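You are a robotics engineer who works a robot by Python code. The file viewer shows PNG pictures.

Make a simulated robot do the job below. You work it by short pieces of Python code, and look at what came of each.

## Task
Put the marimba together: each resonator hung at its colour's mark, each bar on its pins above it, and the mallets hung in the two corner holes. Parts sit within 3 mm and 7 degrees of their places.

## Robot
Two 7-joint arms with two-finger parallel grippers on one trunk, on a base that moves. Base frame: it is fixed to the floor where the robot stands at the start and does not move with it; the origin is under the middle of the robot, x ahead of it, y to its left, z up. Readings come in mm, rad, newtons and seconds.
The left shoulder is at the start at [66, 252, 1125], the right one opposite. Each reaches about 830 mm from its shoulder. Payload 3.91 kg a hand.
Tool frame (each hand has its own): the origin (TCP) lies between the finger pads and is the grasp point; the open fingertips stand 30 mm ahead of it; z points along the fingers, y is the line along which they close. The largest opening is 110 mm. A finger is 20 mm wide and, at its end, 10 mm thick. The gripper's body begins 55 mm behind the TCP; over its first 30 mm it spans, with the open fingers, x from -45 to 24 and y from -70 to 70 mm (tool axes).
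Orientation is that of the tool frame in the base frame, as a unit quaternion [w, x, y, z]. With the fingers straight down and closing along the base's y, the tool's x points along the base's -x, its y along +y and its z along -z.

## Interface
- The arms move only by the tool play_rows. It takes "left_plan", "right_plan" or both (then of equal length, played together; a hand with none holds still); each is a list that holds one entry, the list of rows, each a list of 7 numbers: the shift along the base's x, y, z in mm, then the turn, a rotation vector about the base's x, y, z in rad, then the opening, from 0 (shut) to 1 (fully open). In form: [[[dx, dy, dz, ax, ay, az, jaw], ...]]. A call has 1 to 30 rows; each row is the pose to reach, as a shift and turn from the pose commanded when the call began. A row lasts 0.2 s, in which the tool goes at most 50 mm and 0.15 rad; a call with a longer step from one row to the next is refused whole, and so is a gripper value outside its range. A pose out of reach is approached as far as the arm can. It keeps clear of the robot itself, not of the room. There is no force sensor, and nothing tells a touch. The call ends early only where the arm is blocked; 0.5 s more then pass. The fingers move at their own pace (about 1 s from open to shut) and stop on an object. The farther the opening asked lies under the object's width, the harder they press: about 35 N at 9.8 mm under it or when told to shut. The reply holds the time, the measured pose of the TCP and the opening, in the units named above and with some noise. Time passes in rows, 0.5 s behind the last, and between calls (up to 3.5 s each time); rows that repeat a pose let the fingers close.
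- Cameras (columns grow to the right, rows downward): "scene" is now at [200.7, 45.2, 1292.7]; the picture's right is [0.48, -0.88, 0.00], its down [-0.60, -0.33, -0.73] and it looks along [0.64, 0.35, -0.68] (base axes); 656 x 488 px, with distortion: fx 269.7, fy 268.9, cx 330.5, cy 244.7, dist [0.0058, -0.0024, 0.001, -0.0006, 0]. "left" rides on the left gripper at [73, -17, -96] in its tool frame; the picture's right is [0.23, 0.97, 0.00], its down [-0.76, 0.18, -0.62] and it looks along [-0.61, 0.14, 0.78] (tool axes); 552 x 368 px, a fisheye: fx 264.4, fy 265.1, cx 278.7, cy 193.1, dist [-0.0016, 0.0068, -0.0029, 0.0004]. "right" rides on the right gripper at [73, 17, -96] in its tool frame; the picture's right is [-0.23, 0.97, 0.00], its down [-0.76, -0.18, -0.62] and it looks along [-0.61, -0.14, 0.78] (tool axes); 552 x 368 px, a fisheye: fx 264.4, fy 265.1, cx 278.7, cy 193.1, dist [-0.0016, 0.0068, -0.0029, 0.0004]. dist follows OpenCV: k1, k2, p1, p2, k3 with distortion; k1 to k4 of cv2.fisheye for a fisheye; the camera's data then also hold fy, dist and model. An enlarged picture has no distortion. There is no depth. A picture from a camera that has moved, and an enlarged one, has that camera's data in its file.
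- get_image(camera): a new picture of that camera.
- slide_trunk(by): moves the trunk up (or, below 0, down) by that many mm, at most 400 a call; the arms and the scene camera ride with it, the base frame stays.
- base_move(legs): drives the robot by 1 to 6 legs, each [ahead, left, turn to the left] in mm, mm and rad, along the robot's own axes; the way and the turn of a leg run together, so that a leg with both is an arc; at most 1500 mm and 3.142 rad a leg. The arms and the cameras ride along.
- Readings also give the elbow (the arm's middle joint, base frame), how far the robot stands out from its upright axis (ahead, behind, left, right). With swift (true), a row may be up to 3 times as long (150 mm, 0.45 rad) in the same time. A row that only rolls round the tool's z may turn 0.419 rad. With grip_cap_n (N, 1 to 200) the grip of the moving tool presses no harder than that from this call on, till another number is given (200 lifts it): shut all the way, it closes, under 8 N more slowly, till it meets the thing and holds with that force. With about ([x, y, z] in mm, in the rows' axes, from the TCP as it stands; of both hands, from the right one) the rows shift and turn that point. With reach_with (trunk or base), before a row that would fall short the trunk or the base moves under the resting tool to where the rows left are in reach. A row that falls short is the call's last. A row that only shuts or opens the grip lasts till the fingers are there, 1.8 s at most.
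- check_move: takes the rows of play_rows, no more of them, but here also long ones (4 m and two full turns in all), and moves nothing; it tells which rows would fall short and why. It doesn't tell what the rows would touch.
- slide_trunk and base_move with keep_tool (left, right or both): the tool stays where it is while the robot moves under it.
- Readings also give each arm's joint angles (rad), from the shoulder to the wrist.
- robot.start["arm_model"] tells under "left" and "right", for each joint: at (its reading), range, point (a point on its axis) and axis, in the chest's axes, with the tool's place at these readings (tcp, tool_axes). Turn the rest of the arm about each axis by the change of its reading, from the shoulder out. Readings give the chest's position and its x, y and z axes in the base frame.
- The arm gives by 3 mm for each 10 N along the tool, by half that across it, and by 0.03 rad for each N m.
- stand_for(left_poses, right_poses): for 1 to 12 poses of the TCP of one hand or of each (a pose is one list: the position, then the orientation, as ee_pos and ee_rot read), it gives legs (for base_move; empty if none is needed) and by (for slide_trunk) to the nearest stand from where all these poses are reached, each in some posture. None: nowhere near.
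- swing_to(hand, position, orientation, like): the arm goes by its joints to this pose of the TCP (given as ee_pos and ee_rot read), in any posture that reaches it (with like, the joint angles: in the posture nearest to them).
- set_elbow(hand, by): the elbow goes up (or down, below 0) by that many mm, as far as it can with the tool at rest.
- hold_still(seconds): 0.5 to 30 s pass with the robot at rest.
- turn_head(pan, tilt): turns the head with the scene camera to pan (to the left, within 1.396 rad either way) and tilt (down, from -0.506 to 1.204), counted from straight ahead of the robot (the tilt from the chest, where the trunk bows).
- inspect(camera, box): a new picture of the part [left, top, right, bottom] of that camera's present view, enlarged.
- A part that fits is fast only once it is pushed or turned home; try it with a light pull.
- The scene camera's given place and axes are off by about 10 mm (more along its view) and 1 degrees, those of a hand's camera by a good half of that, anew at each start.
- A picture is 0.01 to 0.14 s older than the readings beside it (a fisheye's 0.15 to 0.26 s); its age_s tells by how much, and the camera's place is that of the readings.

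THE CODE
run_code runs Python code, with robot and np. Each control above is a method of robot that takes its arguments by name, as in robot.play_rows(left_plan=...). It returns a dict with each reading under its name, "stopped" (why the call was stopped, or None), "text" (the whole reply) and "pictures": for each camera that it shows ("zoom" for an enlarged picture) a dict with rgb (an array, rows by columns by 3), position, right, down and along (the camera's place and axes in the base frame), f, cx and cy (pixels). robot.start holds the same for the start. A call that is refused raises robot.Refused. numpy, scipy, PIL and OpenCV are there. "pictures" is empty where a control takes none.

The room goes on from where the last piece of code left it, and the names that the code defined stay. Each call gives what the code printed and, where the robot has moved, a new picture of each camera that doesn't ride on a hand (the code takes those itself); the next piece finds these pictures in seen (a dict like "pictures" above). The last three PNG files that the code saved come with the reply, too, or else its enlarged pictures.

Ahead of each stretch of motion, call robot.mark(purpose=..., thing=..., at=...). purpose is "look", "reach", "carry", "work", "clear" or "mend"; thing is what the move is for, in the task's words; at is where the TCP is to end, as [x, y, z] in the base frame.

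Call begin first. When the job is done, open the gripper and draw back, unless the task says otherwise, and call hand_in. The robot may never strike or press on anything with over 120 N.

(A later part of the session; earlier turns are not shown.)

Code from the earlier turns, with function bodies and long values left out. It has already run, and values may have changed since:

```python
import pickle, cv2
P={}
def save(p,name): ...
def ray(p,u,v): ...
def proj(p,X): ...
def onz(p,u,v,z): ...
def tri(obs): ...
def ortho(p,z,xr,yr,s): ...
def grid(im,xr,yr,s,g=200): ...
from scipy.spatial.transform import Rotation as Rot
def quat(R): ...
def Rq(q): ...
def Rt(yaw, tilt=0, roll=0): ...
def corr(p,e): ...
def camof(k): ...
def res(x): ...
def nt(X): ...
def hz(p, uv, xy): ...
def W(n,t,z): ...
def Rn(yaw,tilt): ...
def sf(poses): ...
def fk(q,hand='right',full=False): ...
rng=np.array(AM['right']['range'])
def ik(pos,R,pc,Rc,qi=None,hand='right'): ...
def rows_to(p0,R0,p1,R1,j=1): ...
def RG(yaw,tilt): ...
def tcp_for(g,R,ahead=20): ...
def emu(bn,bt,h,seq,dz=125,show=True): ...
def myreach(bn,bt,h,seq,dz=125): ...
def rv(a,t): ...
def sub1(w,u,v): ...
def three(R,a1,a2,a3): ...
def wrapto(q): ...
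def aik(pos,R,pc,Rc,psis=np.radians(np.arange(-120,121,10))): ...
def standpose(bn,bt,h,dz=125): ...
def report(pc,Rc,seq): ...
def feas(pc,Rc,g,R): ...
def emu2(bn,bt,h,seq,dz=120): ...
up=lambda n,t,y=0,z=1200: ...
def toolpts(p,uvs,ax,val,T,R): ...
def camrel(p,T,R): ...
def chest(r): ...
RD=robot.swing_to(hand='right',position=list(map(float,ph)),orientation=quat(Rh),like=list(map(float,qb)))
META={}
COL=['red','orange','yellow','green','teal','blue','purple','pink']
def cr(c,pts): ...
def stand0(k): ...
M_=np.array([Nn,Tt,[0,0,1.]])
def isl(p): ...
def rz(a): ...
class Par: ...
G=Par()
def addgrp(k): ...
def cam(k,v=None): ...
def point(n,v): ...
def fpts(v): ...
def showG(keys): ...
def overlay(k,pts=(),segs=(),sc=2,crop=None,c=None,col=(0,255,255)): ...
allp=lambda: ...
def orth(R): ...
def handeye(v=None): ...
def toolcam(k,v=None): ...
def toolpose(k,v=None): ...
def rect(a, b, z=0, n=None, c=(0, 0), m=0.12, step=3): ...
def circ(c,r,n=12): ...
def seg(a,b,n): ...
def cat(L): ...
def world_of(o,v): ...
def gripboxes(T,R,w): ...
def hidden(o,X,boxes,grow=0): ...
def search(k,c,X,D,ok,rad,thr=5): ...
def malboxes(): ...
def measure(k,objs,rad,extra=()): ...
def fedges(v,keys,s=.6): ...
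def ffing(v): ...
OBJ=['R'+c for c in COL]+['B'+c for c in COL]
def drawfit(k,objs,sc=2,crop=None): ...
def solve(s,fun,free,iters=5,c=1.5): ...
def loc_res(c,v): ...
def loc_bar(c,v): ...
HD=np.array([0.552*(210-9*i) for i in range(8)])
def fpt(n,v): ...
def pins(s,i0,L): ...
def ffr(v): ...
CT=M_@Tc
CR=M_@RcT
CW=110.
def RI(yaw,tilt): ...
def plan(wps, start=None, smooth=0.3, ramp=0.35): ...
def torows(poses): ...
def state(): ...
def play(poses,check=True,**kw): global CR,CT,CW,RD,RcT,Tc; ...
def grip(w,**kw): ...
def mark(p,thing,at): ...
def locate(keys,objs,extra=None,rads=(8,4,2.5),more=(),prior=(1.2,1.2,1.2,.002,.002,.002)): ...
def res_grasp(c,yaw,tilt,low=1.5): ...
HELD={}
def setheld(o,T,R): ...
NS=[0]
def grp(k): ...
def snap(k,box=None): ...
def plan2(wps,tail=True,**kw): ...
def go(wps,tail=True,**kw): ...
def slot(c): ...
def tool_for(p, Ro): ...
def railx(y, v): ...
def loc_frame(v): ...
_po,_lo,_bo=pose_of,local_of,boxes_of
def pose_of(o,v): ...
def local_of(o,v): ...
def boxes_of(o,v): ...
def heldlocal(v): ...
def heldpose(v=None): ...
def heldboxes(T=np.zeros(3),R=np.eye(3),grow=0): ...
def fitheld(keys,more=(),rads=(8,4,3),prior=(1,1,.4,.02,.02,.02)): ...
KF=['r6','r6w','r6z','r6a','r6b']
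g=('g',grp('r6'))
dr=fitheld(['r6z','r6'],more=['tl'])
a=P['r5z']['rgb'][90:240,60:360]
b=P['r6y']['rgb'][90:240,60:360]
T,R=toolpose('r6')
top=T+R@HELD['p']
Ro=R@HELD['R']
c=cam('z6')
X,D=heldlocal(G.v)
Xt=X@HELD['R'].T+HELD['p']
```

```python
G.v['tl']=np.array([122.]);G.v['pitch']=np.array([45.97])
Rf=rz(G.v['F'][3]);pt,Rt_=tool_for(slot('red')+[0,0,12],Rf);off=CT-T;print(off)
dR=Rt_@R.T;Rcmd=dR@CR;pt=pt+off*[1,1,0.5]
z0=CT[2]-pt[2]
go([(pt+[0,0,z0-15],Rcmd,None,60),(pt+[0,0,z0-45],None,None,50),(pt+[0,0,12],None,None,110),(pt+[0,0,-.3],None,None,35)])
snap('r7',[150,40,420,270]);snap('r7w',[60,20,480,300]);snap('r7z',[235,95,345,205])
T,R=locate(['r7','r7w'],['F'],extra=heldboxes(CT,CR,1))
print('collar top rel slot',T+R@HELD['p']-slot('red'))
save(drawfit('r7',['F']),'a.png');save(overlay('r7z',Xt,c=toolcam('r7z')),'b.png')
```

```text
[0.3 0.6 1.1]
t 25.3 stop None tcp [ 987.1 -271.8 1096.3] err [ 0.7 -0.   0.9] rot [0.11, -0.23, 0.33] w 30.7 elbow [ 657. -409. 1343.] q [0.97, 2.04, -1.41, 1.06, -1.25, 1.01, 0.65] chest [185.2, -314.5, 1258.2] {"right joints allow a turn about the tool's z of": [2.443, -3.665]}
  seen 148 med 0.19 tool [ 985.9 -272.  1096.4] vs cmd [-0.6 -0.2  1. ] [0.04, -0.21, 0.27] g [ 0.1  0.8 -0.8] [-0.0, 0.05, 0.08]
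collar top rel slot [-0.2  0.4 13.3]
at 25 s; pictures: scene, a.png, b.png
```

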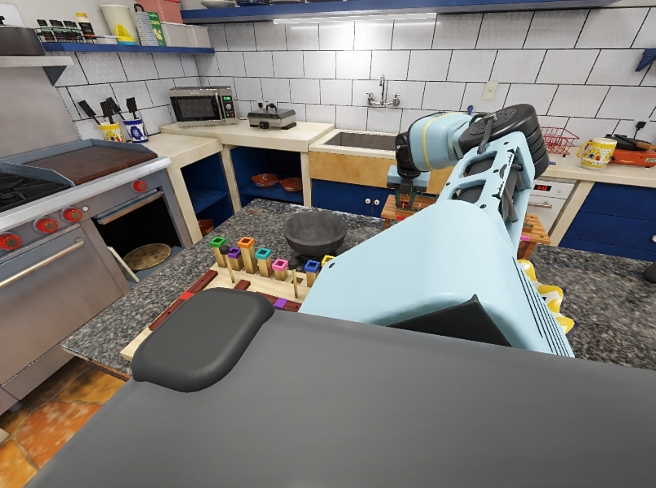

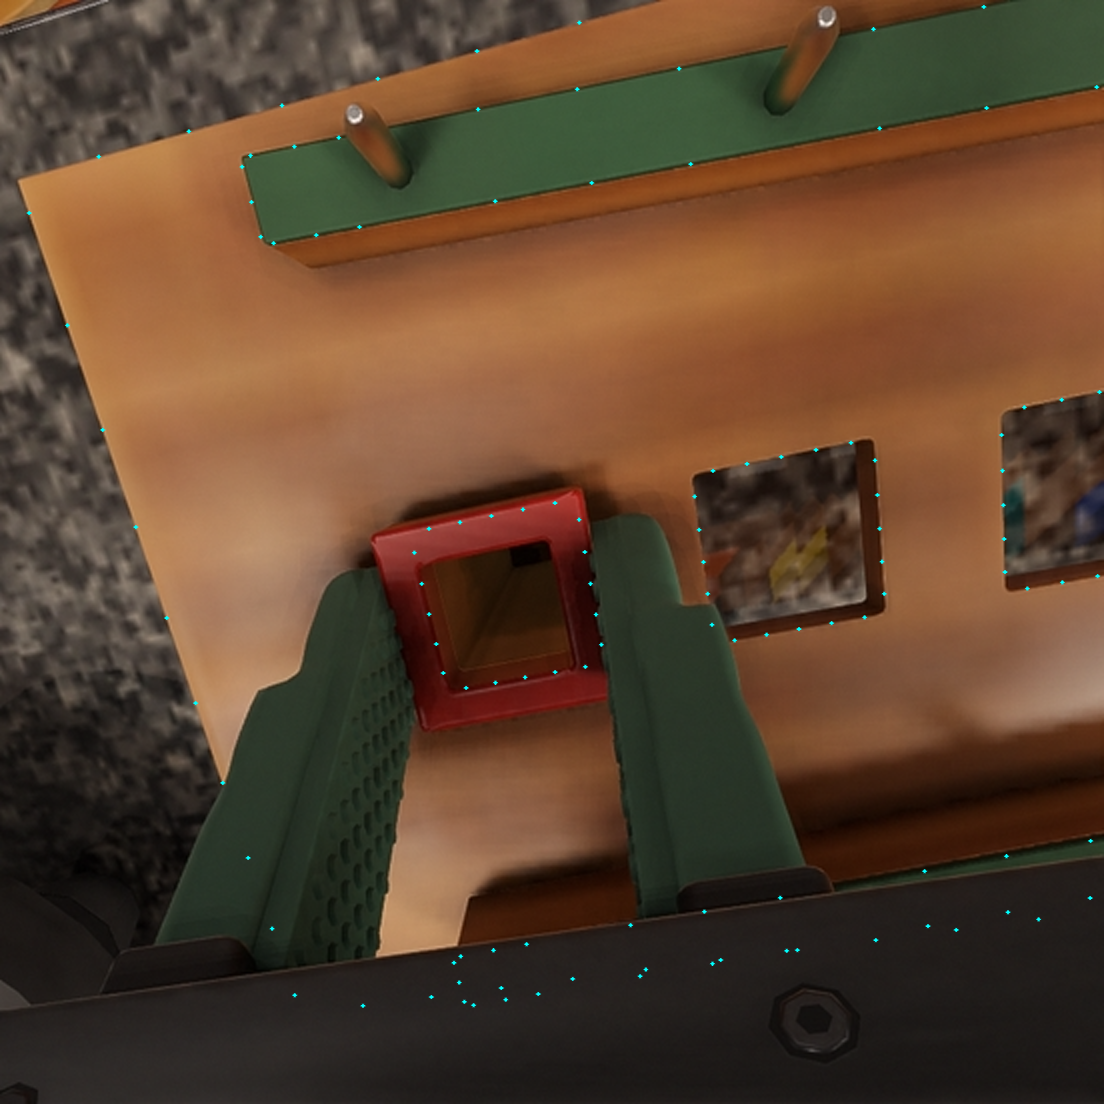

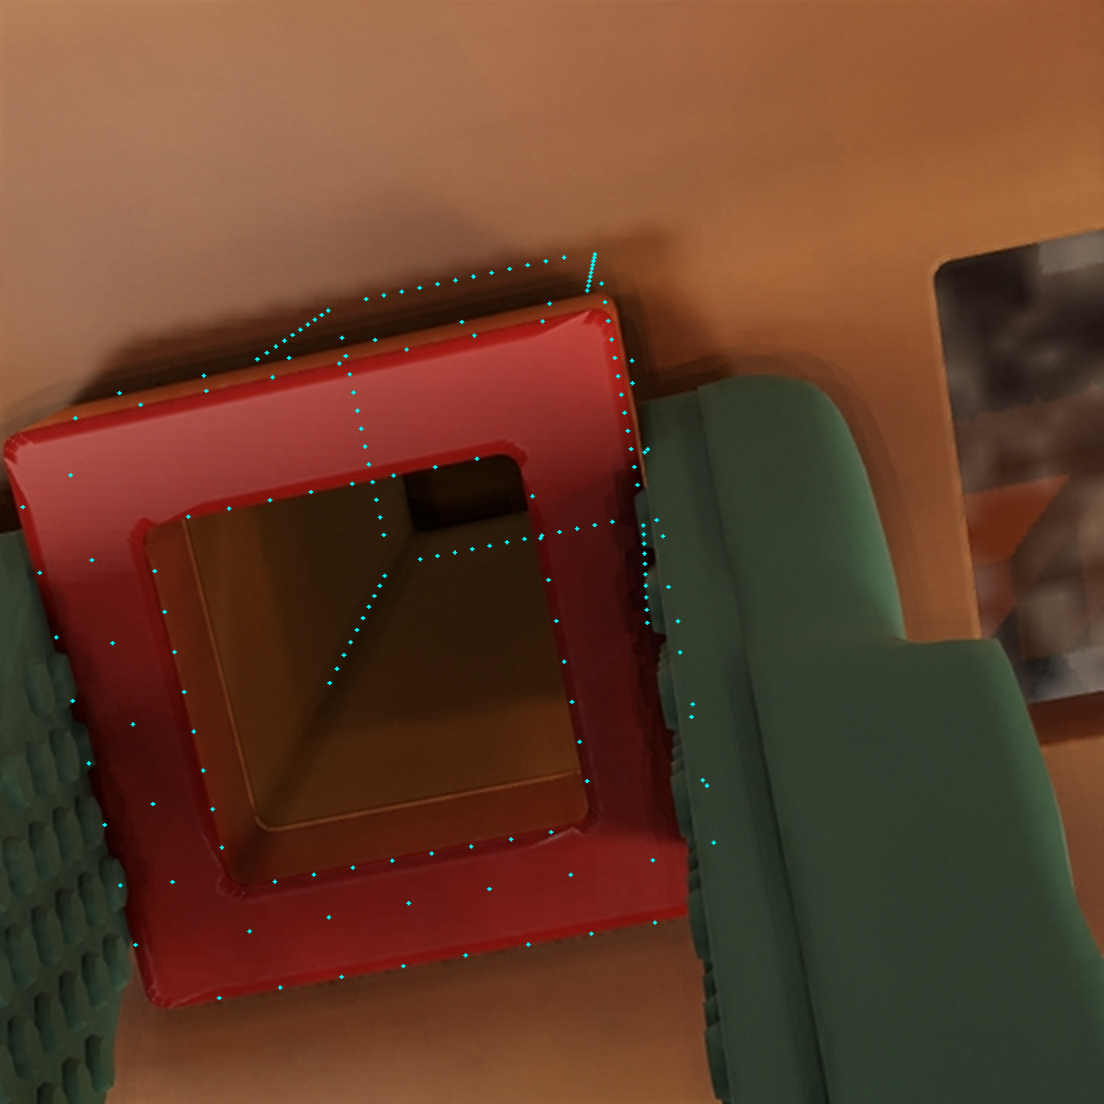

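```python
def gmodel(w):
    h=w/2;L=[]
    for s in(1,-1):
        for nm,x,y0,y1,z0,z1 in[('tip',10,h,h+10,0,30),('fin',13,h,h+16,-50,2),('car',15,h-2,h+18,-60,-45)]:
            L.append((nm,[-x,min(s*y0,s*y1),z0],[x,max(s*y0,s*y1),z1]))
    return L+[('rail',[-24,-64,-78],[24,64,-53]),('body',[-26,-64,-112],[26,64,-78]),('back',[-45,-20,-110],[-24,20,-50]),('cam',[50,-8,-135],[105,42,-78]),('wrist',[-50,-50,-240],[50,50,-112])]
def boxpts(p,R,lo,hi,st=3):
    ax=[np.linspace(lo[i],hi[i],max(2,int((hi[i]-lo[i])/st)+1)) for i in range(3)];X=np.stack(np.meshgrid(*ax,indexing='ij'),-1).reshape(-1,3)
    X=X[((np.abs(X-lo)<1e-6)|(np.abs(X-hi)<1e-6)).any(1)];return X@R.T+p
def cylpts(a,b,r,st=3):
    a=np.array(a,float);b=np.array(b,float);n=int(np.linalg.norm(b-a)/st)+2;c=circ([0,0,0],r,16)[0];return (np.linspace(a,b,n)[:,None]+c).reshape(-1,3)
MB={'R':(np.array([626.9,-63.1,944]),np.array([626.3,-63.2,1065.5])),'L':(np.array([623,126,944.]),np.array([620,124,1066.]))}
ONBOARD=[o for o in OBJ if o!='Rred'];PLACED={}
def obstacles(skip=()):
    O={o:np.vstack([boxpts(*b) for b in boxes_of(o,G.v)]) for o in ONBOARD+list(PLACED) if o not in skip}
    for k,(a,b) in MB.items():
        if 'M'+k not in skip: O['M'+k]=np.vstack([cylpts(a,b,4),cylpts(b-[0,0,20],b-[0,0,3],12.5),circ(b,8)[0]])
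    O['rails']=np.vstack([boxpts(*b) for b in boxes_of('F',G.v)])
    O['pins']=np.vstack([cylpts(fpt(f'pin_{c}_{s}',G.v)-[0,0,20],fpt(f'pin_{c}_{s}',G.v),2,5) for c in COL for s in'FN'])
    a=np.linspace(0,2*np.pi,120)[:,None]
    O['fruit']=np.vstack([np.c_[630+r*np.cos(a),-425+r*np.sin(a),0*a+z] for r,z in[(175,1112),(140,1120),(100,1135),(50,1135)]])
    O['grey']=np.c_[860+110*np.cos(a),-25+110*np.sin(a),0*a+1030]
    return O
def clearance(poses,skip=(),held=False,lim=12):
    O=obstacles(skip);best={}
    for i,(p,R,w) in enumerate(poses):
        bx=[(nm,p,R,lo,hi) for nm,lo,hi in gmodel(w)]+([('held',*b) for b in heldboxes(p,R)] if held else [])
        for o,X in O.items():
            if np.linalg.norm(X-p,axis=1).min()>260: continue
            for nm,pp,RR,lo,hi in bx:
                Y=(X-pp)@RR;d=np.maximum(np.array(lo)-Y,Y-np.array(hi));d=np.where(d.max(1)>0,np.linalg.norm(np.maximum(d,0),axis=1),d.max(1)).min()
                if d<best.get((o,nm),(1e9,))[0]: best[(o,nm)]=(round(float(d),1),i)
    return {f'{k[0]}/{k[1]}':v for k,v in sorted(best.items(),key=lambda kv:kv[1]) if v[0]<lim}
def dense(ps,n=3):
    ps=[(CT,CR,CW)]+list(ps);return [(a[0]+(b[0]-a[0])*s,b[1],a[2]+(b[2]-a[2])*s) for a,b in zip(ps,ps[1:]) for s in np.arange(1,n+1)/n]
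def placed_res(c):
    G.v['R'+c]=np.r_[slot(c)+[0,0,12],G.v['F'][3]];G.pri['R'+c]=(G.v['R'+c].copy(),np.array([3,3,3,.05]));PLACED['R'+c]=1
play([(CT+[0,0,-1],CR,0)],check=False)
mark('clear','red resonator',CT+[0,0,55]);grip(38);placed_res('red')
pg,Rg=res_grasp('orange',0,20);a=CT.copy()
ps=plan2([(a+[0,0,22],None,38,90),(a+[-8,4,62],None,38,180),(pg+[40,-40,85],Rg,46,235),(pg+[0,0,35],Rg,46,180),(pg,Rg,46,70)])
print(len(ps),clearance(dense(ps),skip=['Rorange','Rred']))
mark('reach','orange resonator',pg);play(ps)
snap('r8',[150,40,420,270]);snap('r8w',[60,20,480,300])
T,R=locate(['r8','r8w'],ONBOARD)
print('top in tool',R.T@(G.v['Rorange'][:3]-T))
save(drawfit('r8',ONBOARD),'a.png')
```

```text
t 25.7 stop None tcp [ 987.  -271.8 1096.3] err [0.6 0.  1.9] rot [0.11, -0.23, 0.33] w 30.7 elbow [ 658. -412. 1344.] q [0.97, 2.04, -1.41, 1.07, -1.25, 1.01, 0.65] chest [185.2, -314.5, 1258.2] {"right joints allow a turn about the tool's z of": [2.443, -3.665]}
t 26.3 stop None tcp [ 986.9 -272.  1096.3] err [ 0.4 -0.1  1.9] rot [0.19, -0.11, -0.02] w 37.7 elbow [ 656. -412. 1343.] q [0.97, 2.03, -1.4, 1.06, -1.25, 1.02, 0.66] chest [185.7, -315.4, 1258.8] {"right joints allow a turn about the tool's z of": [2.443, -3.665]}
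19 {}
t 30.5 stop None tcp [ 670.6  103.6 1070.1] err [0.  0.7 0.2] rot [-0.09, -0.15, 0.11] w 45.5 elbow [ 617. -180. 1374.] q [-0.59, 2.14, 0.28, 1.52, -1.46, 1.17, 1.84] chest [185.0, -315.0, 1257.8] {"right joints allow a turn about the tool's z of": [1.396, -4.712]}
  seen 418 med 0.24 tool [ 670.5  102.9 1070.7] vs cmd [-0.1  0.1  0.8] [-0.06, 0.03, 0.09] g [-0.1  0.  -0.7] [-0.18, -0.01, 0.03]
top in tool [ 0.9  0.1 23.5]
at 30 s; pictures: scene, a.png
```

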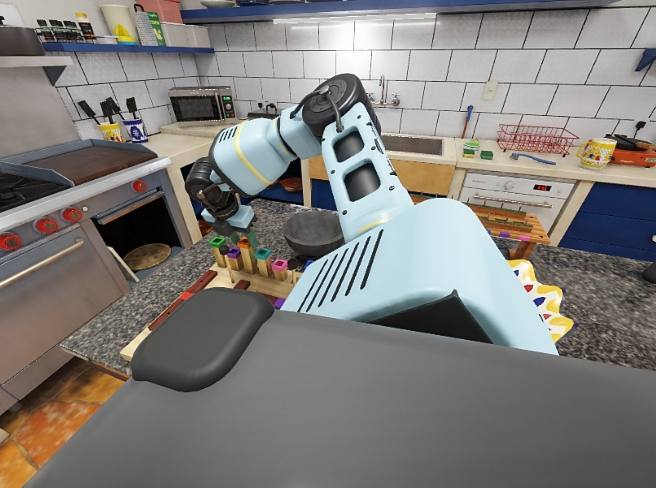

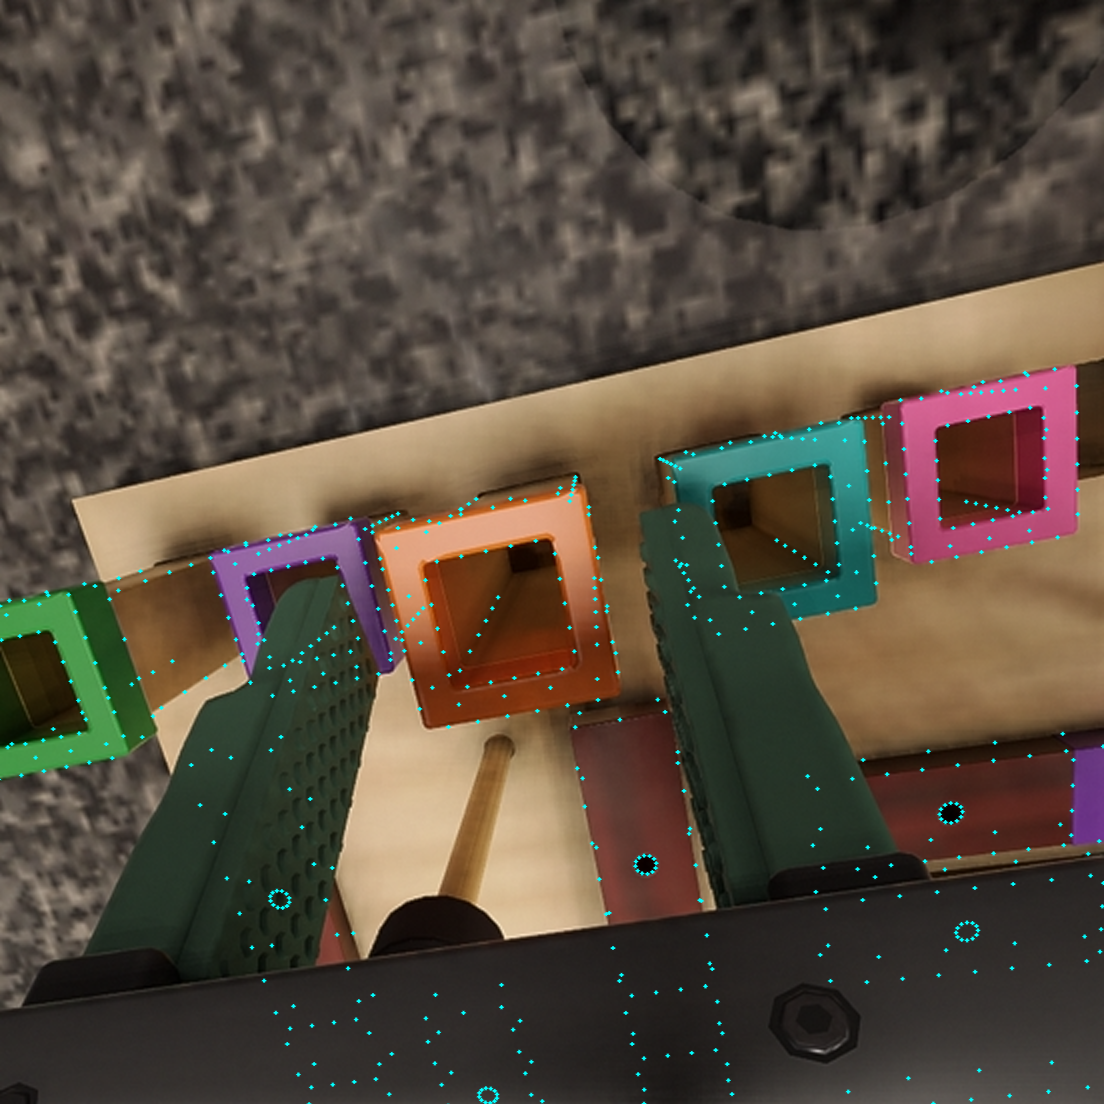

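```python
def shots(tag,z=False):
    snap(tag,[150,40,420,270]);snap(tag+'w',[60,20,480,300])
    if z: snap(tag+'z',[235,95,345,205])
    return [tag,tag+'w']
def newtag(): NS[0]+=1;return 'rk%d'%NS[0]
def res_take(c):
    global LT
    o='R'+c;grip(0);LT=newtag();ks=shots(LT,True)
    assert 29<RD['right_width']<33,RD['right_width']
    T,R=locate(ks,ONBOARD);setheld(o,T,R);G.v['H']=np.zeros(6);ONBOARD.remove(o);print('  held at',HELD['p'],np.degrees(Rot.from_matrix(CR@HELD['R']).as_rotvec()).round(2).tolist())
    return T,R
def frame_fix(p,Ro):
    # measure the hand against the frame; give the command that puts the held thing at p,Ro
    global LT
    LT=newtag();ks=shots(LT,True)
    T,R=locate(ks,['F']+list(PLACED),extra=heldboxes(CT,CR,1))
    pt,Rt_=tool_for(p,Ro);print('  held rel target',T+R@HELD['p']-p,np.degrees(Rot.from_matrix(R@HELD['R']@Ro.T).as_rotvec()).round(2).tolist())
    return pt+(CT-T)*[1,1,0],Rt_@R.T@CR
def heldoverlay(k):
    X=heldlocal(G.v)[0]@HELD['R'].T+HELD['p'];return overlay(k,X,c=toolcam(k),sc=1)
def res_carry(c,via=None,first=None):
    L=130-9*COL.index(c);Rf=rz(G.v['F'][3]);s=slot(c);ph,Rh=tool_for(s+[0,0,L+22],Rf);a=CT.copy();dz=ph[2]-(s[2]+L+22)
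    zc=1104+16+L+dz   # the tube's end clears the pins
    wps=(first or [(a+[0,0,22],None,None,70),(a+[5,0,105],None,None,210)])+(via or [(np.array([880,(a[1]+2*s[1])/3 if s[1]>-400 else -300,zc]),Rh,None,235)])+[(np.r_[ph[:2]+[-18,8],zc],Rh,None,220),(ph,Rh,None,100)]
    ps=plan2(wps);cl=clearance(dense(ps)[3:],held=True,lim=10);print(len(ps),cl)
    assert all(v[0]>4 for v in cl.values())
    mark('carry',c+' resonator',tool_for(s+[0,0,12],Rf)[0]);play(ps)
    return frame_fix(s+[0,0,12.9],Rf)
res_take('orange');pt,Rcmd=res_carry('orange')
save(np.hstack([drawfit(LT,['F','Rred'],sc=1),heldoverlay(LT+'z')]),'a.png')
```

```text
t 31.6 stop None tcp [ 670.6  103.8 1070.1] err [-0.   1.   0.2] rot [0.02, -0.17, 0.13] w 30.6 elbow [ 617. -180. 1374.] q [-0.59, 2.14, 0.28, 1.52, -1.46, 1.17, 1.84] chest [185.0, -314.8, 1257.8] {"right joints allow a turn about the tool's z of": [1.396, -4.712]}
  seen 440 med 0.24 tool [ 670.4  102.7 1069.9] vs cmd [-0.2 -0.1  0. ] [0.04, 0.07, 0.11] g [ 0.1 -0.3  0. ] [-0.24, 0.02, 0.05]
  held at [ 1.2 -0.  22.8] [-0.04, -0.07, 1.7]
20 {}
t 35.9 stop None tcp [ 986.5 -318.2 1226.1] err [ 0.7  0.1 -0.1] rot [0.02, 0.16, 0.17] w 30.6 elbow [ 644. -440. 1362.] q [1.07, 2.13, -1.09, 0.95, -1.43, 1.39, 0.51] chest [184.9, -314.8, 1257.7] {"right joints allow a turn about the tool's z of": [2.443, -3.491]}
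  seen 402 med 0.16 tool [ 985.8 -318.4 1226.2] vs cmd [ 0.1 -0.1 -0. ] [-0.0, 0.14, 0.14] g [ 0.1 -0.  -0. ] [0.02, 0.01, 0.03]
  held rel target [  0.   -0.1 130. ] [-0.0, 0.14, 0.14]
at 36 s; pictures: scene, a.png
```

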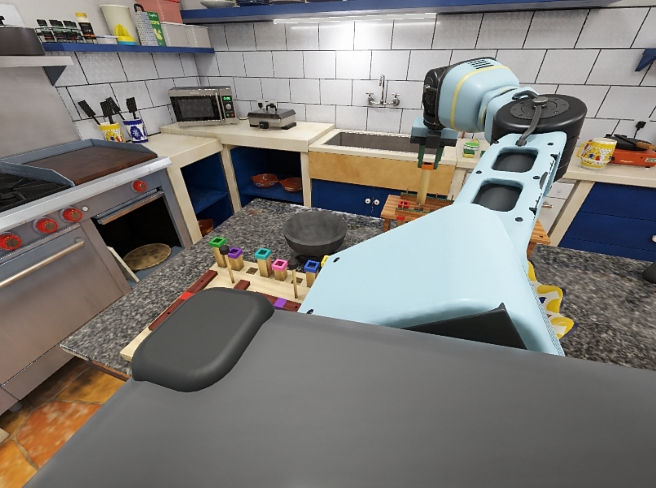

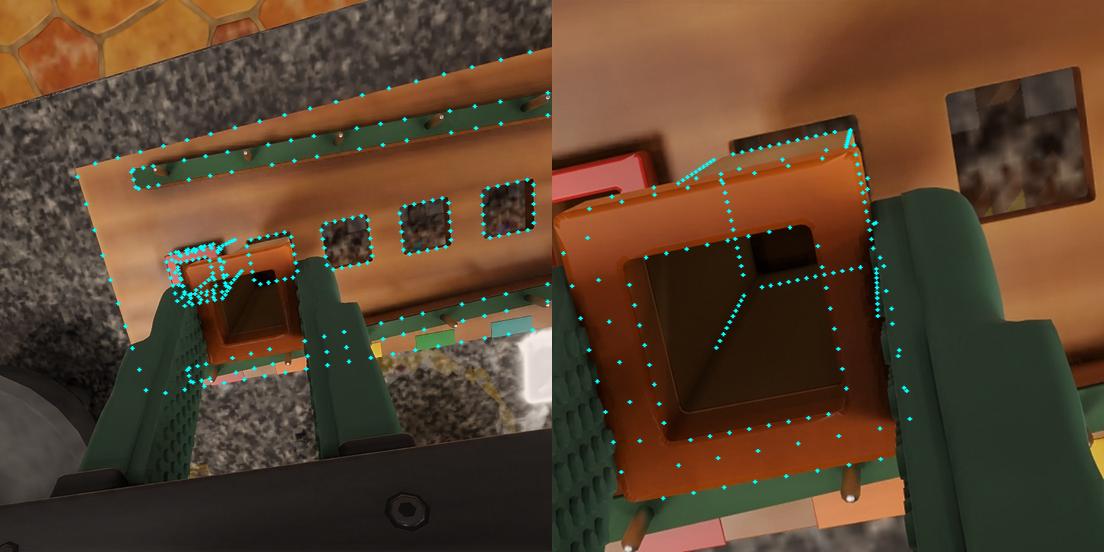

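```python
def heldlocal(v):
    o=HELD['o']
    if o[0]=='R':
        i=COL.index(o[1:]);t=12.9;l=122-9*i;L=[rect(32,32,0,(8,8)),rect(20,20,0,(8,8)),rect(32,32,-12,(6,6))]
        # the face of the tube that the camera sees
        f=HELD['R'].T@np.array([1.,0,.0]);a=np.round(np.arctan2(f[1],f[0])/(np.pi/2))*np.pi/2;Q=rz(a)
        for X,D in[seg([t,-10,-l],[t,10,-l],24),seg([t-.3,t-.3,-l*.6],[t-.3,t-.3,-l],10)]: L.append((X@Q.T,D@Q.T))
        return cat(L)
    return local_of(o,v)
dr=fitheld([LT+'z'],rads=(9,4,3),prior=(.7,.3,.3,.004,.03,.01))
def refix(p,Ro):
    T,R=toolpose(LT);pt,Rt_=tool_for(p,Ro);print('  held rel target',T+R@HELD['p']-p,np.degrees(Rot.from_matrix(R@HELD['R']@Ro.T).as_rotvec()).round(2).tolist())
    return pt+(CT-T)*[1,1,0],Rt_@R.T@CR
pt,Rcmd=refix(slot('orange')+[0,0,12.9],rz(G.v['F'][3]))
save(dr(LT+'z'),'a.png')
```

```text
held 76 med 0.13 shift [ 0.1  0.3 -0. ] deg [-0.0, 0.18, -0.2] sd [0.03, 0.04, 0.14] [0.22, 0.02, 0.13]
  held rel target [  0.1   0.2 130. ] [-0.0, 0.32, -0.05]
at 36 s; pictures: a.png
```

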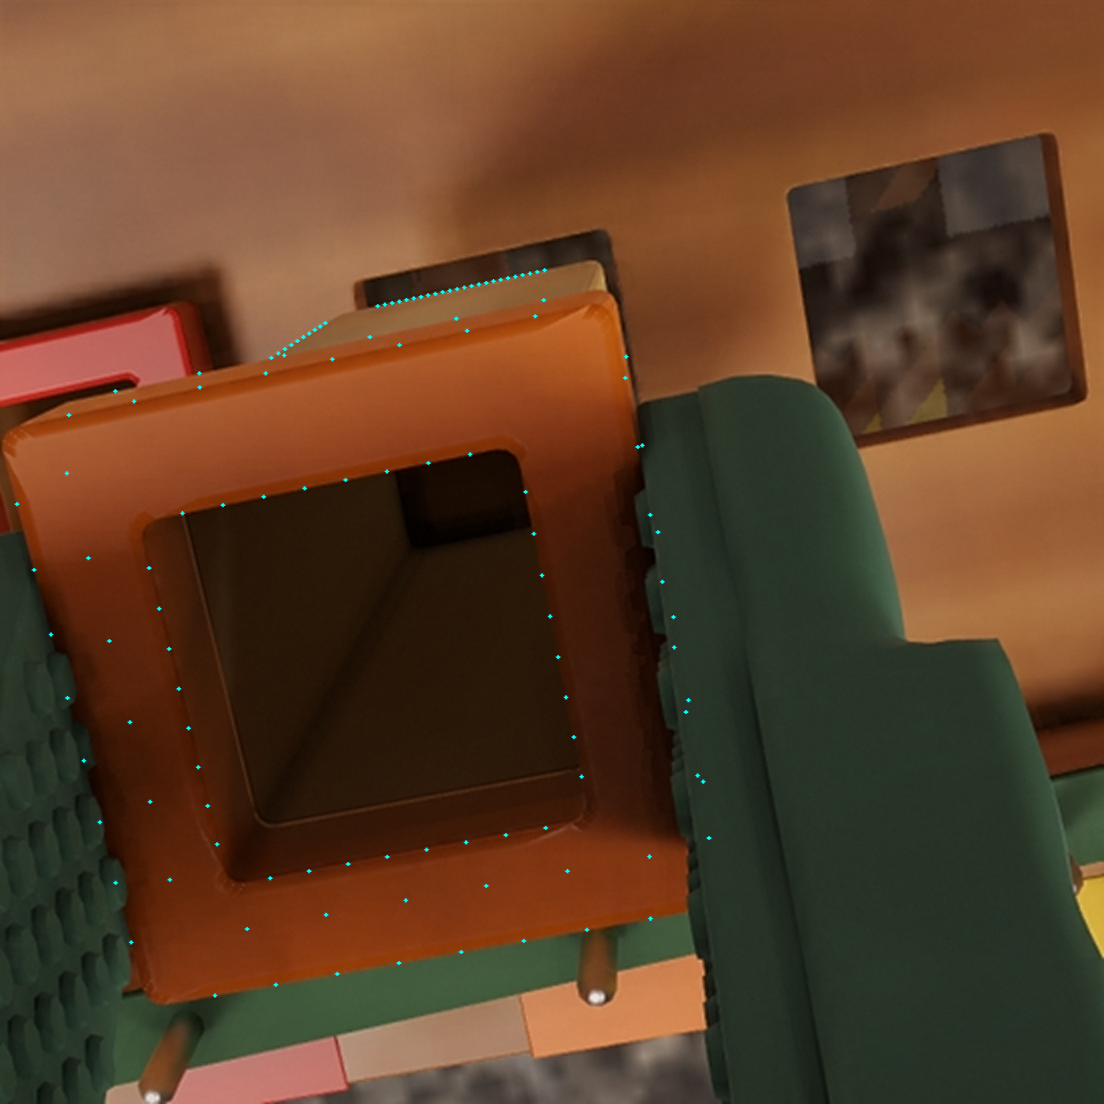

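```python
def res_insert(c,pt,Rcmd):
    global LT
    z0=CT[2]-pt[2]
    go([(pt+[0,0,z0-10],Rcmd,None,60),(pt+[0,0,z0-38],None,None,55),(pt+[0,0,10],None,None,120),(pt,None,None,40)])
    LT=newtag();ks=shots(LT,True);T,R=locate(ks,['F']+list(PLACED),extra=heldboxes(CT,CR,1))
    p0_=HELD['p'].copy();dr=fitheld([LT+'z'],rads=(6,3),prior=(.7,.3,1,.004,.004,.01))
    d=T+R@HELD['p']-slot(c);print('  collar top rel slot',d)
    assert np.abs(d[:2]).max()<1.6 and 11<d[2]<15
def res_next(c,nxt,yaw=0,tilt=20,w=46,mid=None):
    global LT
    mark('clear',c+' resonator',CT+[0,0,55]);grip(37.5);placed_res(c)
    pg,Rg=res_grasp(nxt,yaw,tilt,2.0);a=CT.copy();zc=max(pg[2]+60,1125)
    ps=plan2([(a+[0,0,22],None,37.5,90),(a+[-8,4,62],None,37.5,180)]+(mid or [])+[(np.r_[pg[:2]+[30,-15],zc+10],Rg,w,235),(pg+[0,0,35],Rg,w,180),(pg,Rg,w,70)])
    cl=clearance(dense(ps)[4:],skip=['R'+nxt,'R'+c]);print(len(ps),cl);assert all(v[0]>3 for k,v in cl.items() if k.split('/')[0] not in PLACED)
    mark('reach',nxt+' resonator',pg);play(ps)
    LT=newtag();T,R=locate(shots(LT),ONBOARD);d=R.T@(G.v['R'+nxt][:3]-T);print('  top in tool',d);return d
res_insert('orange',pt,Rcmd);im1=drawfit(LT,['F','Rred'],sc=1)
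res_next('orange','yellow');save(np.hstack([im1,drawfit(LT,ONBOARD,sc=1)]),'a.png')
```

```text
t 38.4 stop None tcp [ 986.8 -318.  1096.6] err [1.3 0.5 0.5] rot [0.05, -0.23, 0.03] w 30.6 elbow [ 647. -460. 1319.] q [1.29, 2.11, -1.51, 1.11, -1.45, 1.1, 0.63] chest [185.6, -314.5, 1258.7] {"right joints allow a turn about the tool's z of": [2.443, -3.491]}
  seen 203 med 0.28 tool [ 984.8 -318.5 1096.4] vs cmd [-0.7  0.   0.3] [0.0, -0.24, 0.01] g [ 0.   0.8 -0. ] [0.02, 0.03, 0.02]
  held 75 med 0.22 shift [-0. -0. -0.] deg [-0.04, 0.09, 0.04] sd [0.03, 0.04, 0.15] [0.22, 0.02, 0.13]
  collar top rel slot [-0.6  0.1 13.2]
t 39.0 stop None tcp [ 986.6 -318.  1096.6] err [1.1 0.6 0.5] rot [0.01, -0.22, 0.25] w 37.7 elbow [ 647. -460. 1319.] q [1.29, 2.11, -1.51, 1.11, -1.45, 1.1, 0.63] chest [185.6, -314.5, 1258.7] {"right joints allow a turn about the tool's z of": [2.443, -3.491]}
16 {'Rred/tip': (8.7, 0)}
t 42.5 stop None tcp [ 677.1 -132.8 1060.5] err [-0.3 -0.8 -0.8] rot [-0.24, 0.12, -0.17] w 45.7 elbow [ 650. -416. 1357.] q [0.97, 2.07, -1.15, 2.24, -1.81, 1.27, 1.91] chest [185.7, -314.7, 1258.8] {"right joints allow a turn about the tool's z of": [1.047, -4.887]}
  seen 320 med 0.2 tool [ 677.3 -132.5 1061.4] vs cmd [-0.2 -0.5  0.1] [-0.22, 0.29, -0.05] g [ 0.5 -0.2 -0.1] [-0.19, 0.04, -0.1]
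  top in tool [ 1.2 -0.6 23.3]
at 43 s; pictures: scene, a.png
```

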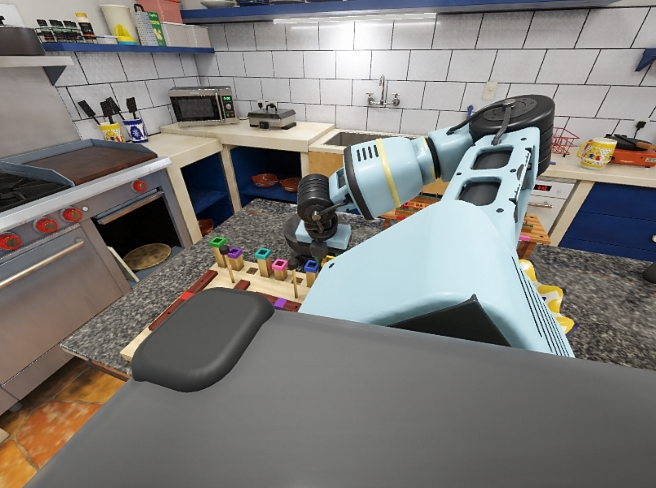

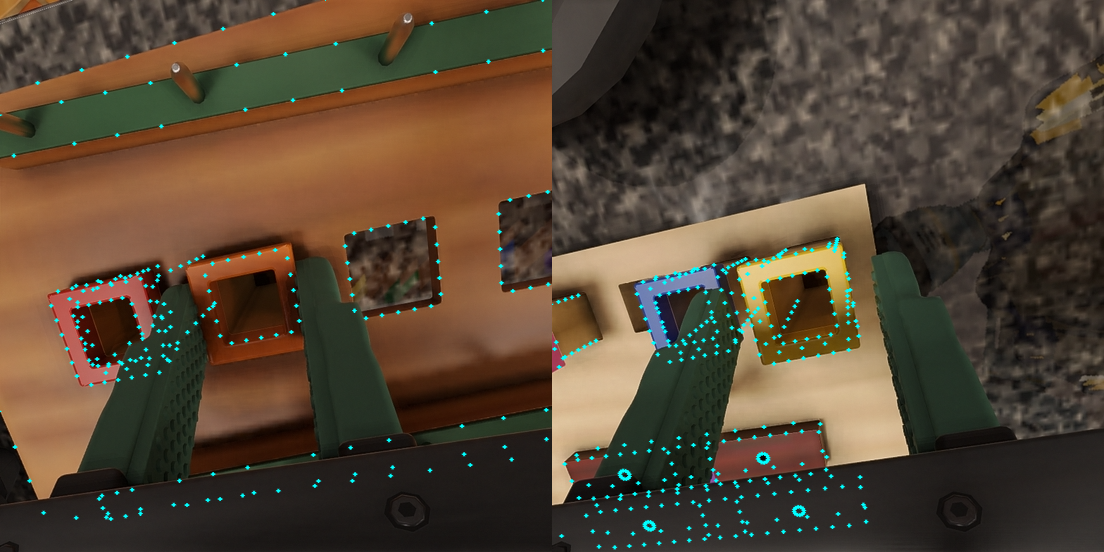

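```python
def res_do(c,**kw):
    res_take(c);res_carry(c,**kw)
    p0_=HELD['R'].copy();dr=fitheld([LT+'z'],rads=(9,4,3),prior=(.7,.3,.3,.004,.03,.01));im0=dr(LT+'z',1)
    save(im0,'a.png')
    assert np.degrees(Rot.from_matrix(p0_.T@HELD['R']).magnitude())<1.2
    pt,Rcmd=refix(slot(c)+[0,0,12.9],rz(G.v['F'][3]))
    res_insert(c,pt,Rcmd);return np.hstack([im0,P[LT]['rgb']])
im=res_do('yellow');res_next('yellow','green');save(np.hstack([im,P[LT]['rgb']]),'a.png')
```

```text
t 43.3 stop None tcp [ 677.3 -132.7 1060.4] err [-0.2 -0.7 -0.9] rot [-0.24, 0.12, -0.17] w 30.6 elbow [ 649. -416. 1356.] q [0.97, 2.07, -1.15, 2.24, -1.81, 1.27, 1.91] chest [185.7, -314.6, 1258.8] {"right joints allow a turn about the tool's z of": [1.047, -4.887]}
  seen 300 med 0.23 tool [ 677.1 -132.3 1060.6] vs cmd [-0.4 -0.3 -0.7] [-0.18, 0.26, -0.04] g [ 0.4 -0.3  0.8] [-0.16, 0.0, -0.12]
  held at [ 1.6 -0.3 22.6] [0.18, -0.26, 1.77]
17 {}
t 47.0 stop None tcp [ 984.7 -364.7 1217.1] err [-0.6 -0.2  0.1] rot [0.17, -0.02, -0.11] w 30.6 elbow [ 635. -470. 1345.] q [1.22, 2.18, -1.18, 0.97, -1.48, 1.4, 0.46] chest [185.6, -314.0, 1259.1] {"right joints allow a turn about the tool's z of": [2.618, -3.316]}
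  seen 501 med 0.22 tool [ 984.4 -364.4 1216.7] vs cmd [-1.   0.1 -0.3] [0.2, -0.01, -0.1] g [0.2 0.8 0.6] [-0.02, -0.02, -0.02]
  held rel target [ -1.    0.1 120.8] [0.2, -0.01, -0.1]
  held 76 med 0.09 shift [-0.1 -0.  -0.2] deg [0.01, 0.16, -0.05] sd [0.03, 0.03, 0.14] [0.22, 0.02, 0.12]
  held rel target [ -1.1   0.1 120.6] [0.21, 0.15, -0.15]
t 49.3 stop None tcp [ 986.2 -365.4 1097.3] err [-0.2 -0.8  1.2] rot [0.08, 0.06, 0.04] w 30.6 elbow [ 638. -480. 1302.] q [1.43, 2.17, -1.55, 1.09, -1.52, 1.16, 0.54] chest [185.7, -313.9, 1259.0] {"right joints allow a turn about the tool's z of": [2.443, -3.491]}
  seen 286 med 0.35 tool [ 985.4 -365.3 1097.3] vs cmd [-1.  -0.8  1.2] [0.07, 0.02, -0.0] g [ 0.9  1.3 -0.9] [0.04, -0.01, 0.04]
  held 67 med 0.15 shift [-0. -0. -0.] deg [0.0, 0.01, -0.02] sd [0.03, 0.03, 0.15] [0.22, 0.03, 0.13]
  collar top rel slot [-0.1 -0.9 14.1]
t 50.1 stop None tcp [ 986.2 -365.3 1097.3] err [-0.2 -0.7  1.2] rot [0.08, 0.06, 0.04] w 37.9 elbow [ 638. -480. 1302.] q [1.43, 2.17, -1.55, 1.09, -1.52, 1.16, 0.54] chest [185.6, -313.9, 1259.0] {"right joints allow a turn about the tool's z of": [2.443, -3.491]}
22 {'Rorange/tip': (9.4, 0)}
t 54.8 stop None tcp [ 667.7  196.3 1053.2] err [-0.2 -0.5  0.7] rot [-0.05, -0.16, -0.12] w 45.6 elbow [ 584. -113. 1183.] q [1.3, 0.89, -0.86, 1.03, -2.35, 1.75, 1.51] chest [185.7, -314.3, 1259.3] {"right joints allow a turn about the tool's z of": [1.745, -4.538]}
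  seen 218 med 0.48 tool [ 667.3  196.3 1053.3] vs cmd [-0.5 -0.4  0.8] [-0.1, 0.02, -0.04] g [ 0.3  0.4 -0.7] [-0.17, 0.1, -0.03]
  top in tool [ 1.1 -0.5 24.1]
at 55 s; pictures: scene, a.png
```

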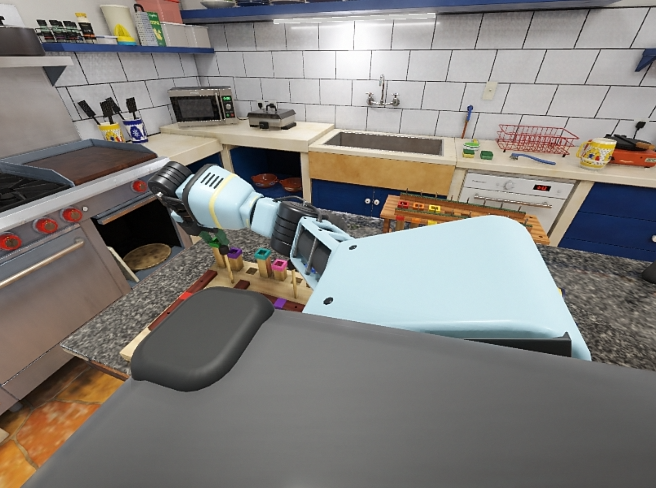

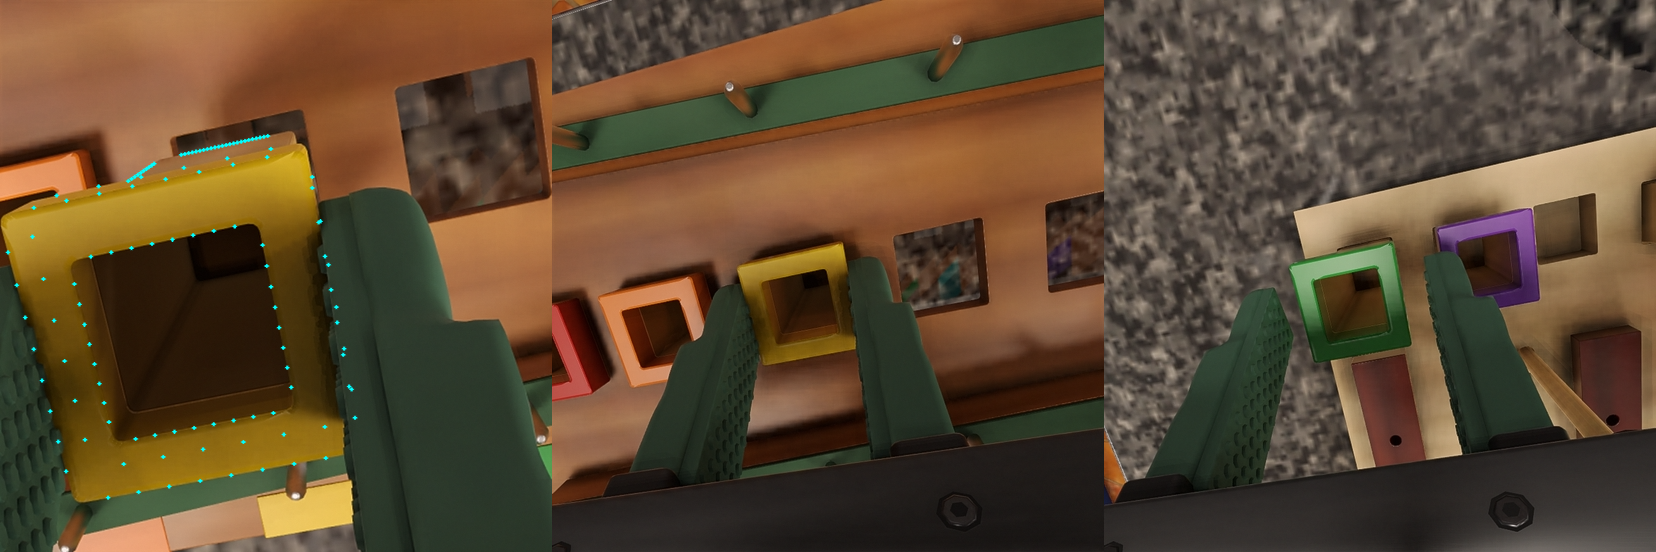

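```python
pcW,RcW=chest(RD);pcI,RcI=M_@pcW,M_@RcW
def jac(q):
    T,RT,pts,axs=fk(q,full=True);return T,RT,pts,np.vstack([np.cross(axs,T-pts).T/300,axs.T])
def simarm(q,poses,k=0,ref=None,w=np.ones(7),sub=4,start=None):
    q=np.array(q,float);out=[];prev=start
    for p,R,_ in poses:
        for s in range(1,sub+1):
            pp=p if prev is None else prev[0]+(p-prev[0])*s/sub
            pt=RcI.T@(pp-pcI);Rr=RcI.T@R
            for it in range(3):
                T,RT,pts,J=jac(q);e=np.r_[(pt-T)/300,Rot.from_matrix(Rr@RT.T).as_rotvec()]
                Ji=(J*w).T@np.linalg.inv((J*w)@J.T+1e-5*np.eye(6));dq=Ji@e
                if it==0 and k: dq+=(np.eye(7)-Ji@J)@(k/sub*(ref-q))
                q=q+dq
        prev=(p,R,_);out.append(q.copy())
    return np.array(out)
def elbow_of(q): return pcI+RcI@fk(q,full=True)[2][3]
def psi_of(q):
    pts=pcI+fk(q,full=True)[2]@RcI.T;a=pts[5]-pts[1];a/=np.linalg.norm(a);u=np.array([0,0,1.])-a*a[2];u/=np.linalg.norm(u);e=pts[3]-pts[1]
    return np.degrees(np.arctan2(e@np.cross(a,u),e@u))
QL=dict(A=[0.267,2.279,-0.401,2.002,-1.34,1.189,1.836],B=[0.13,2.15,-0.47,2.01,-1.55,1.04,1.94],C=[0.78,2.12,-1.0,0.89,-1.23,1.33,0.53],D=[0.97,2.04,-1.41,1.06,-1.25,1.01,0.65],E=[-0.59,2.14,0.28,1.52,-1.46,1.17,1.84],F=[1.07,2.13,-1.09,0.95,-1.43,1.39,0.51],G=[1.29,2.11,-1.51,1.11,-1.45,1.1,0.63],H=[0.97,2.07,-1.15,2.24,-1.81,1.27,1.91],I=[1.22,2.18,-1.18,0.97,-1.48,1.4,0.46],J=[1.43,2.17,-1.55,1.09,-1.52,1.16,0.54],K=[1.3,0.89,-0.86,1.03,-2.35,1.75,1.51])
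PL=dict(A=(661,-39,1169),B=(675,-38,1079),C=(985,-272,1243),D=(986,-272,1096),E=(671,103,1070),F=(986,-318,1226),G=(986,-318,1096),H=(677,-132,1061),I=(985,-364,1217),J=(986,-365,1096),K=(668,197,1053))
def legpath(a,b):
    A_,B_=np.array(PL[a],float),np.array(PL[b],float);R=RI(.5,20)
    if A_[0]<700 and B_[0]>900: w=[(A_+[0,0,22],R,30,70),(A_+[5,0,105],R,30,210),(np.array([880,(A_[1]+2*B_[1])/3,B_[2]+35]),R,30,235),(B_+[-18,8,35],R,30,220),(B_,R,30,100)]
    elif A_[0]>900 and B_[0]<700: w=[(A_+[0,0,22],R,30,90),(A_+[-8,4,62],R,30,180),(np.r_[B_[:2]+[30,-15],1140],R,30,235),(B_+[0,0,35],R,30,180),(B_,R,30,70)]
    else: w=[(B_,R,30,80)]
    return plan(w,start=(A_,R,30)),(A_,R,30)
ks=list(QL)
for a,b in zip(ks,ks[1:]):
    ps,st=legpath(a,b);Q=simarm(QL[a],ps,start=st)
    print(a,b,round(psi_of(np.array(QL[a]))),'->',round(psi_of(np.array(QL[b]))),'minnorm',round(psi_of(Q[-1])),np.round(Q[-1],2).tolist())
print(np.array([np.r_[elbow_of(q),q[:2]*100] for q in Q]).round())
snap('rb1',[380,0,552,300]);save(P['rb1'],'a.png')
```

```text
A B 50 -> 48 minnorm 48 [0.12, 2.15, -0.47, 2.01, -1.55, 1.04, 1.96]
B C 48 -> 65 minnorm 65 [0.78, 2.12, -1.0, 0.9, -1.24, 1.33, 0.53]
C D 65 -> 56 minnorm 55 [0.97, 2.04, -1.41, 1.08, -1.25, 1.0, 0.65]
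D E 56 -> 52 minnorm 52 [-0.6, 2.13, 0.29, 1.52, -1.46, 1.18, 1.86]
E F 52 -> 78 minnorm 80 [1.1, 2.12, -1.09, 0.95, -1.46, 1.4, 0.51]
F G 78 -> 69 minnorm 69 [1.29, 2.1, -1.51, 1.1, -1.44, 1.11, 0.61]
G H 69 -> 67 minnorm 66 [0.95, 2.07, -1.15, 2.24, -1.81, 1.26, 1.93]
H I 67 -> 82 minnorm 83 [1.23, 2.18, -1.17, 0.97, -1.49, 1.4, 0.44]
I J 82 -> 75 minnorm 75 [1.44, 2.18, -1.55, 1.09, -1.51, 1.16, 0.52]
J K 75 -> 116 minnorm 117 [1.3, 0.88, -0.84, 1.03, -2.36, 1.76, 1.52]
[[ 637. -483. 1303.  143.  218.]
 [ 635. -484. 1310.  140.  219.]
 [ 632. -486. 1322.  135.  220.]
 [ 630. -485. 1331.  131.  221.]
 [ 632. -479. 1336.  128.  220.]
 [ 636. -468. 1339.  124.  217.]
 [ 643. -452. 1339.  120.  213.]
 [ 651. -433. 1336.  117.  206.]
 [ 660. -409. 1329.  113.  199.]
 [ 668. -381. 1317.  110.  189.]
 [ 675. -349. 1298.  108.  177.]
 [ 677. -311. 1273.  109.  163.]
 [ 672. -268. 1247.  114.  147.]
 [ 659. -224. 1228.  122.  132.]
 [ 641. -182. 1219.  131.  118.]
 [ 617. -142. 1218.  139.  104.]
 [ 595. -113. 1218.  144.   94.]
 [ 587. -106. 1207.  140.   90.]
 [ 583. -105. 1196.  135.   88.]
 [ 583. -106. 1190.  133.   88.]
 [ 583. -107. 1185.  131.   88.]
 [ 583. -108. 1184.  130.   88.]]
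at 55 s; pictures: a.png
```

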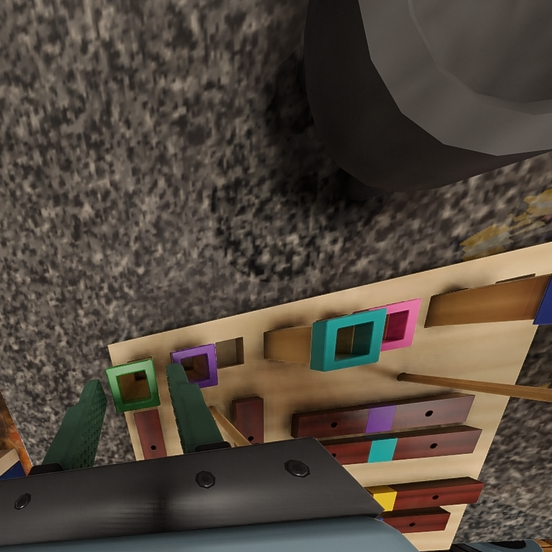

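```python
a_=np.linspace(0,2*np.pi,60)[:,None]
FRUIT=np.vstack([np.c_[630+r*np.cos(a_),-425+r*np.sin(a_),0*a_+z] for r,z in[(175,1115),(140,1122),(100,1135),(50,1135),(5,1135)]])
def armcheck(ps,q=None,start=None,verbose=False):
    global pcI,RcI
    pcW,RcW=chest(RD);pcI,RcI=M_@pcW,M_@RcW
    Q=simarm(RD['right_joint angles'] if q is None else q,ps,start=start or (CT,CR,CW));dm=1e9;dl=1e9
    OT=np.array([b for a,b in MB.values()]+[G.v[o][:3] for o in ONBOARD if o[0]=='R']+[[860,-25,1030]])
    for q in Q:
        pts=pcI+fk(q,full=True)[2]@RcI.T;S=np.vstack([np.linspace(pts[1],pts[3],8),np.linspace(pts[3],pts[5],8)])
        dm=min(dm,np.linalg.norm(S[:,None]-FRUIT,axis=2).min());dl=min(dl,np.linalg.norm(S[:,None]-OT,axis=2).min())
    mg=np.minimum(Q-rng[:,0],rng[:,1]-Q).min(0);st=np.abs(np.diff(Q,axis=0)).max() if len(Q)>1 else 0
    print('  arm: to fruit',round(dm),'to parts',round(dl),'psi',round(psi_of(Q[0])),'->',round(psi_of(Q[-1])),'q end',Q[-1].round(2).tolist(),'margin',round(mg.min(),2),'j',int(mg.argmin())+1,'max step',round(st,2))
    return Q,dm,dl,mg
c='green';L=130-27;s=slot(c);ph=s+[-8.7,0,L+22+21.5];zc=1104+16+L+21.5;a=CT.copy();Rh=RI(-.2,20)
for via in [[880,(a[1]+2*s[1])/3,zc],[800,-60,zc],[800,-150,zc-30],[850,-40,zc+40],[760,-100,zc+60]]:
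    print(via);ps=plan2([(a+[0,0,22],None,None,70),(a+[5,0,105],None,None,210),(np.array(via),Rh,None,235),(np.r_[ph[:2]+[-18,8],zc],Rh,None,220),(ph,Rh,None,100),(ph-[0,0,L+10],Rh,None,100)])
    Q,*_=armcheck(ps)
print(np.array([np.r_[elbow_of(q),q[:3]*100] for q in Q]).round())
```

```text
[880, np.float64(-207.9233469237929), 1244.5]
  arm: to fruit 123 to parts 134 psi 116 -> 93 q end [1.71, 2.23, -1.51, 1.06, -1.75, 1.31, 0.43] margin 0.01 j 6 max step 0.15
[800, -60, 1244.5]
  arm: to fruit 116 to parts 134 psi 116 -> 97 q end [1.76, 2.23, -1.49, 1.06, -1.8, 1.34, 0.42] margin -0.03 j 6 max step 0.14
[800, -150, 1214.5]
  arm: to fruit 123 to parts 134 psi 116 -> 89 q end [1.65, 2.23, -1.53, 1.06, -1.69, 1.27, 0.44] margin -0.0 j 6 max step 0.17
[850, -40, 1284.5]
  arm: to fruit 86 to parts 134 psi 116 -> 111 q end [1.95, 2.22, -1.43, 1.06, -2.0, 1.46, 0.38] margin -0.08 j 6 max step 0.13
[760, -100, 1304.5]
  arm: to fruit 99 to parts 134 psi 116 -> 105 q end [1.87, 2.22, -1.46, 1.06, -1.91, 1.41, 0.4] margin -0.2 j 6 max step 0.16
[[ 585. -109. 1186.  131.   89.  -86.]
 [ 585. -108. 1192.  133.   89.  -86.]
 [ 585. -104. 1205.  140.   89.  -86.]
 [ 583.  -99. 1224.  148.   89.  -86.]
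 [ 599. -115. 1231.  149.   95.  -84.]
 [ 623. -147. 1233.  146.  107.  -79.]
 [ 641. -179. 1238.  143.  118.  -75.]
 [ 656. -212. 1247.  142.  129.  -71.]
 [ 667. -246. 1257.  141.  140.  -68.]
 [ 674. -279. 1268.  141.  151.  -65.]
 [ 677. -312. 1278.  143.  161.  -63.]
 [ 676. -348. 1288.  144.  172.  -64.]
 [ 670. -388. 1296.  146.  185.  -71.]
 [ 662. -421. 1300.  149.  195.  -79.]
 [ 653. -447. 1300.  152.  204.  -86.]
 [ 645. -467. 1299.  154.  210.  -91.]
 [ 638. -482. 1297.  156.  215.  -95.]
 [ 633. -491. 1296.  157.  218.  -98.]
 [ 631. -495. 1296.  157.  219.  -99.]
 [ 632. -493. 1297.  157.  219. -100.]
 [ 635. -488. 1295.  157.  217. -102.]
 [ 637. -486. 1289.  160.  216. -107.]
 [ 638. -487. 1280.  164.  216. -113.]
 [ 636. -491. 1270.  169.  217. -119.]
 [ 634. -495. 1260.  174.  219. -126.]
 [ 632. -498. 1251.  178.  220. -132.]
 [ 631. -500. 1242.  182.  221. -138.]
 [ 629. -501. 1234.  186.  222. -144.]
 [ 629. -502. 1232.  187.  222. -146.]
 [ 629. -502. 1232.  187.  222. -146.]]
at 55 s; pictures: none, as the robot has not moved
```

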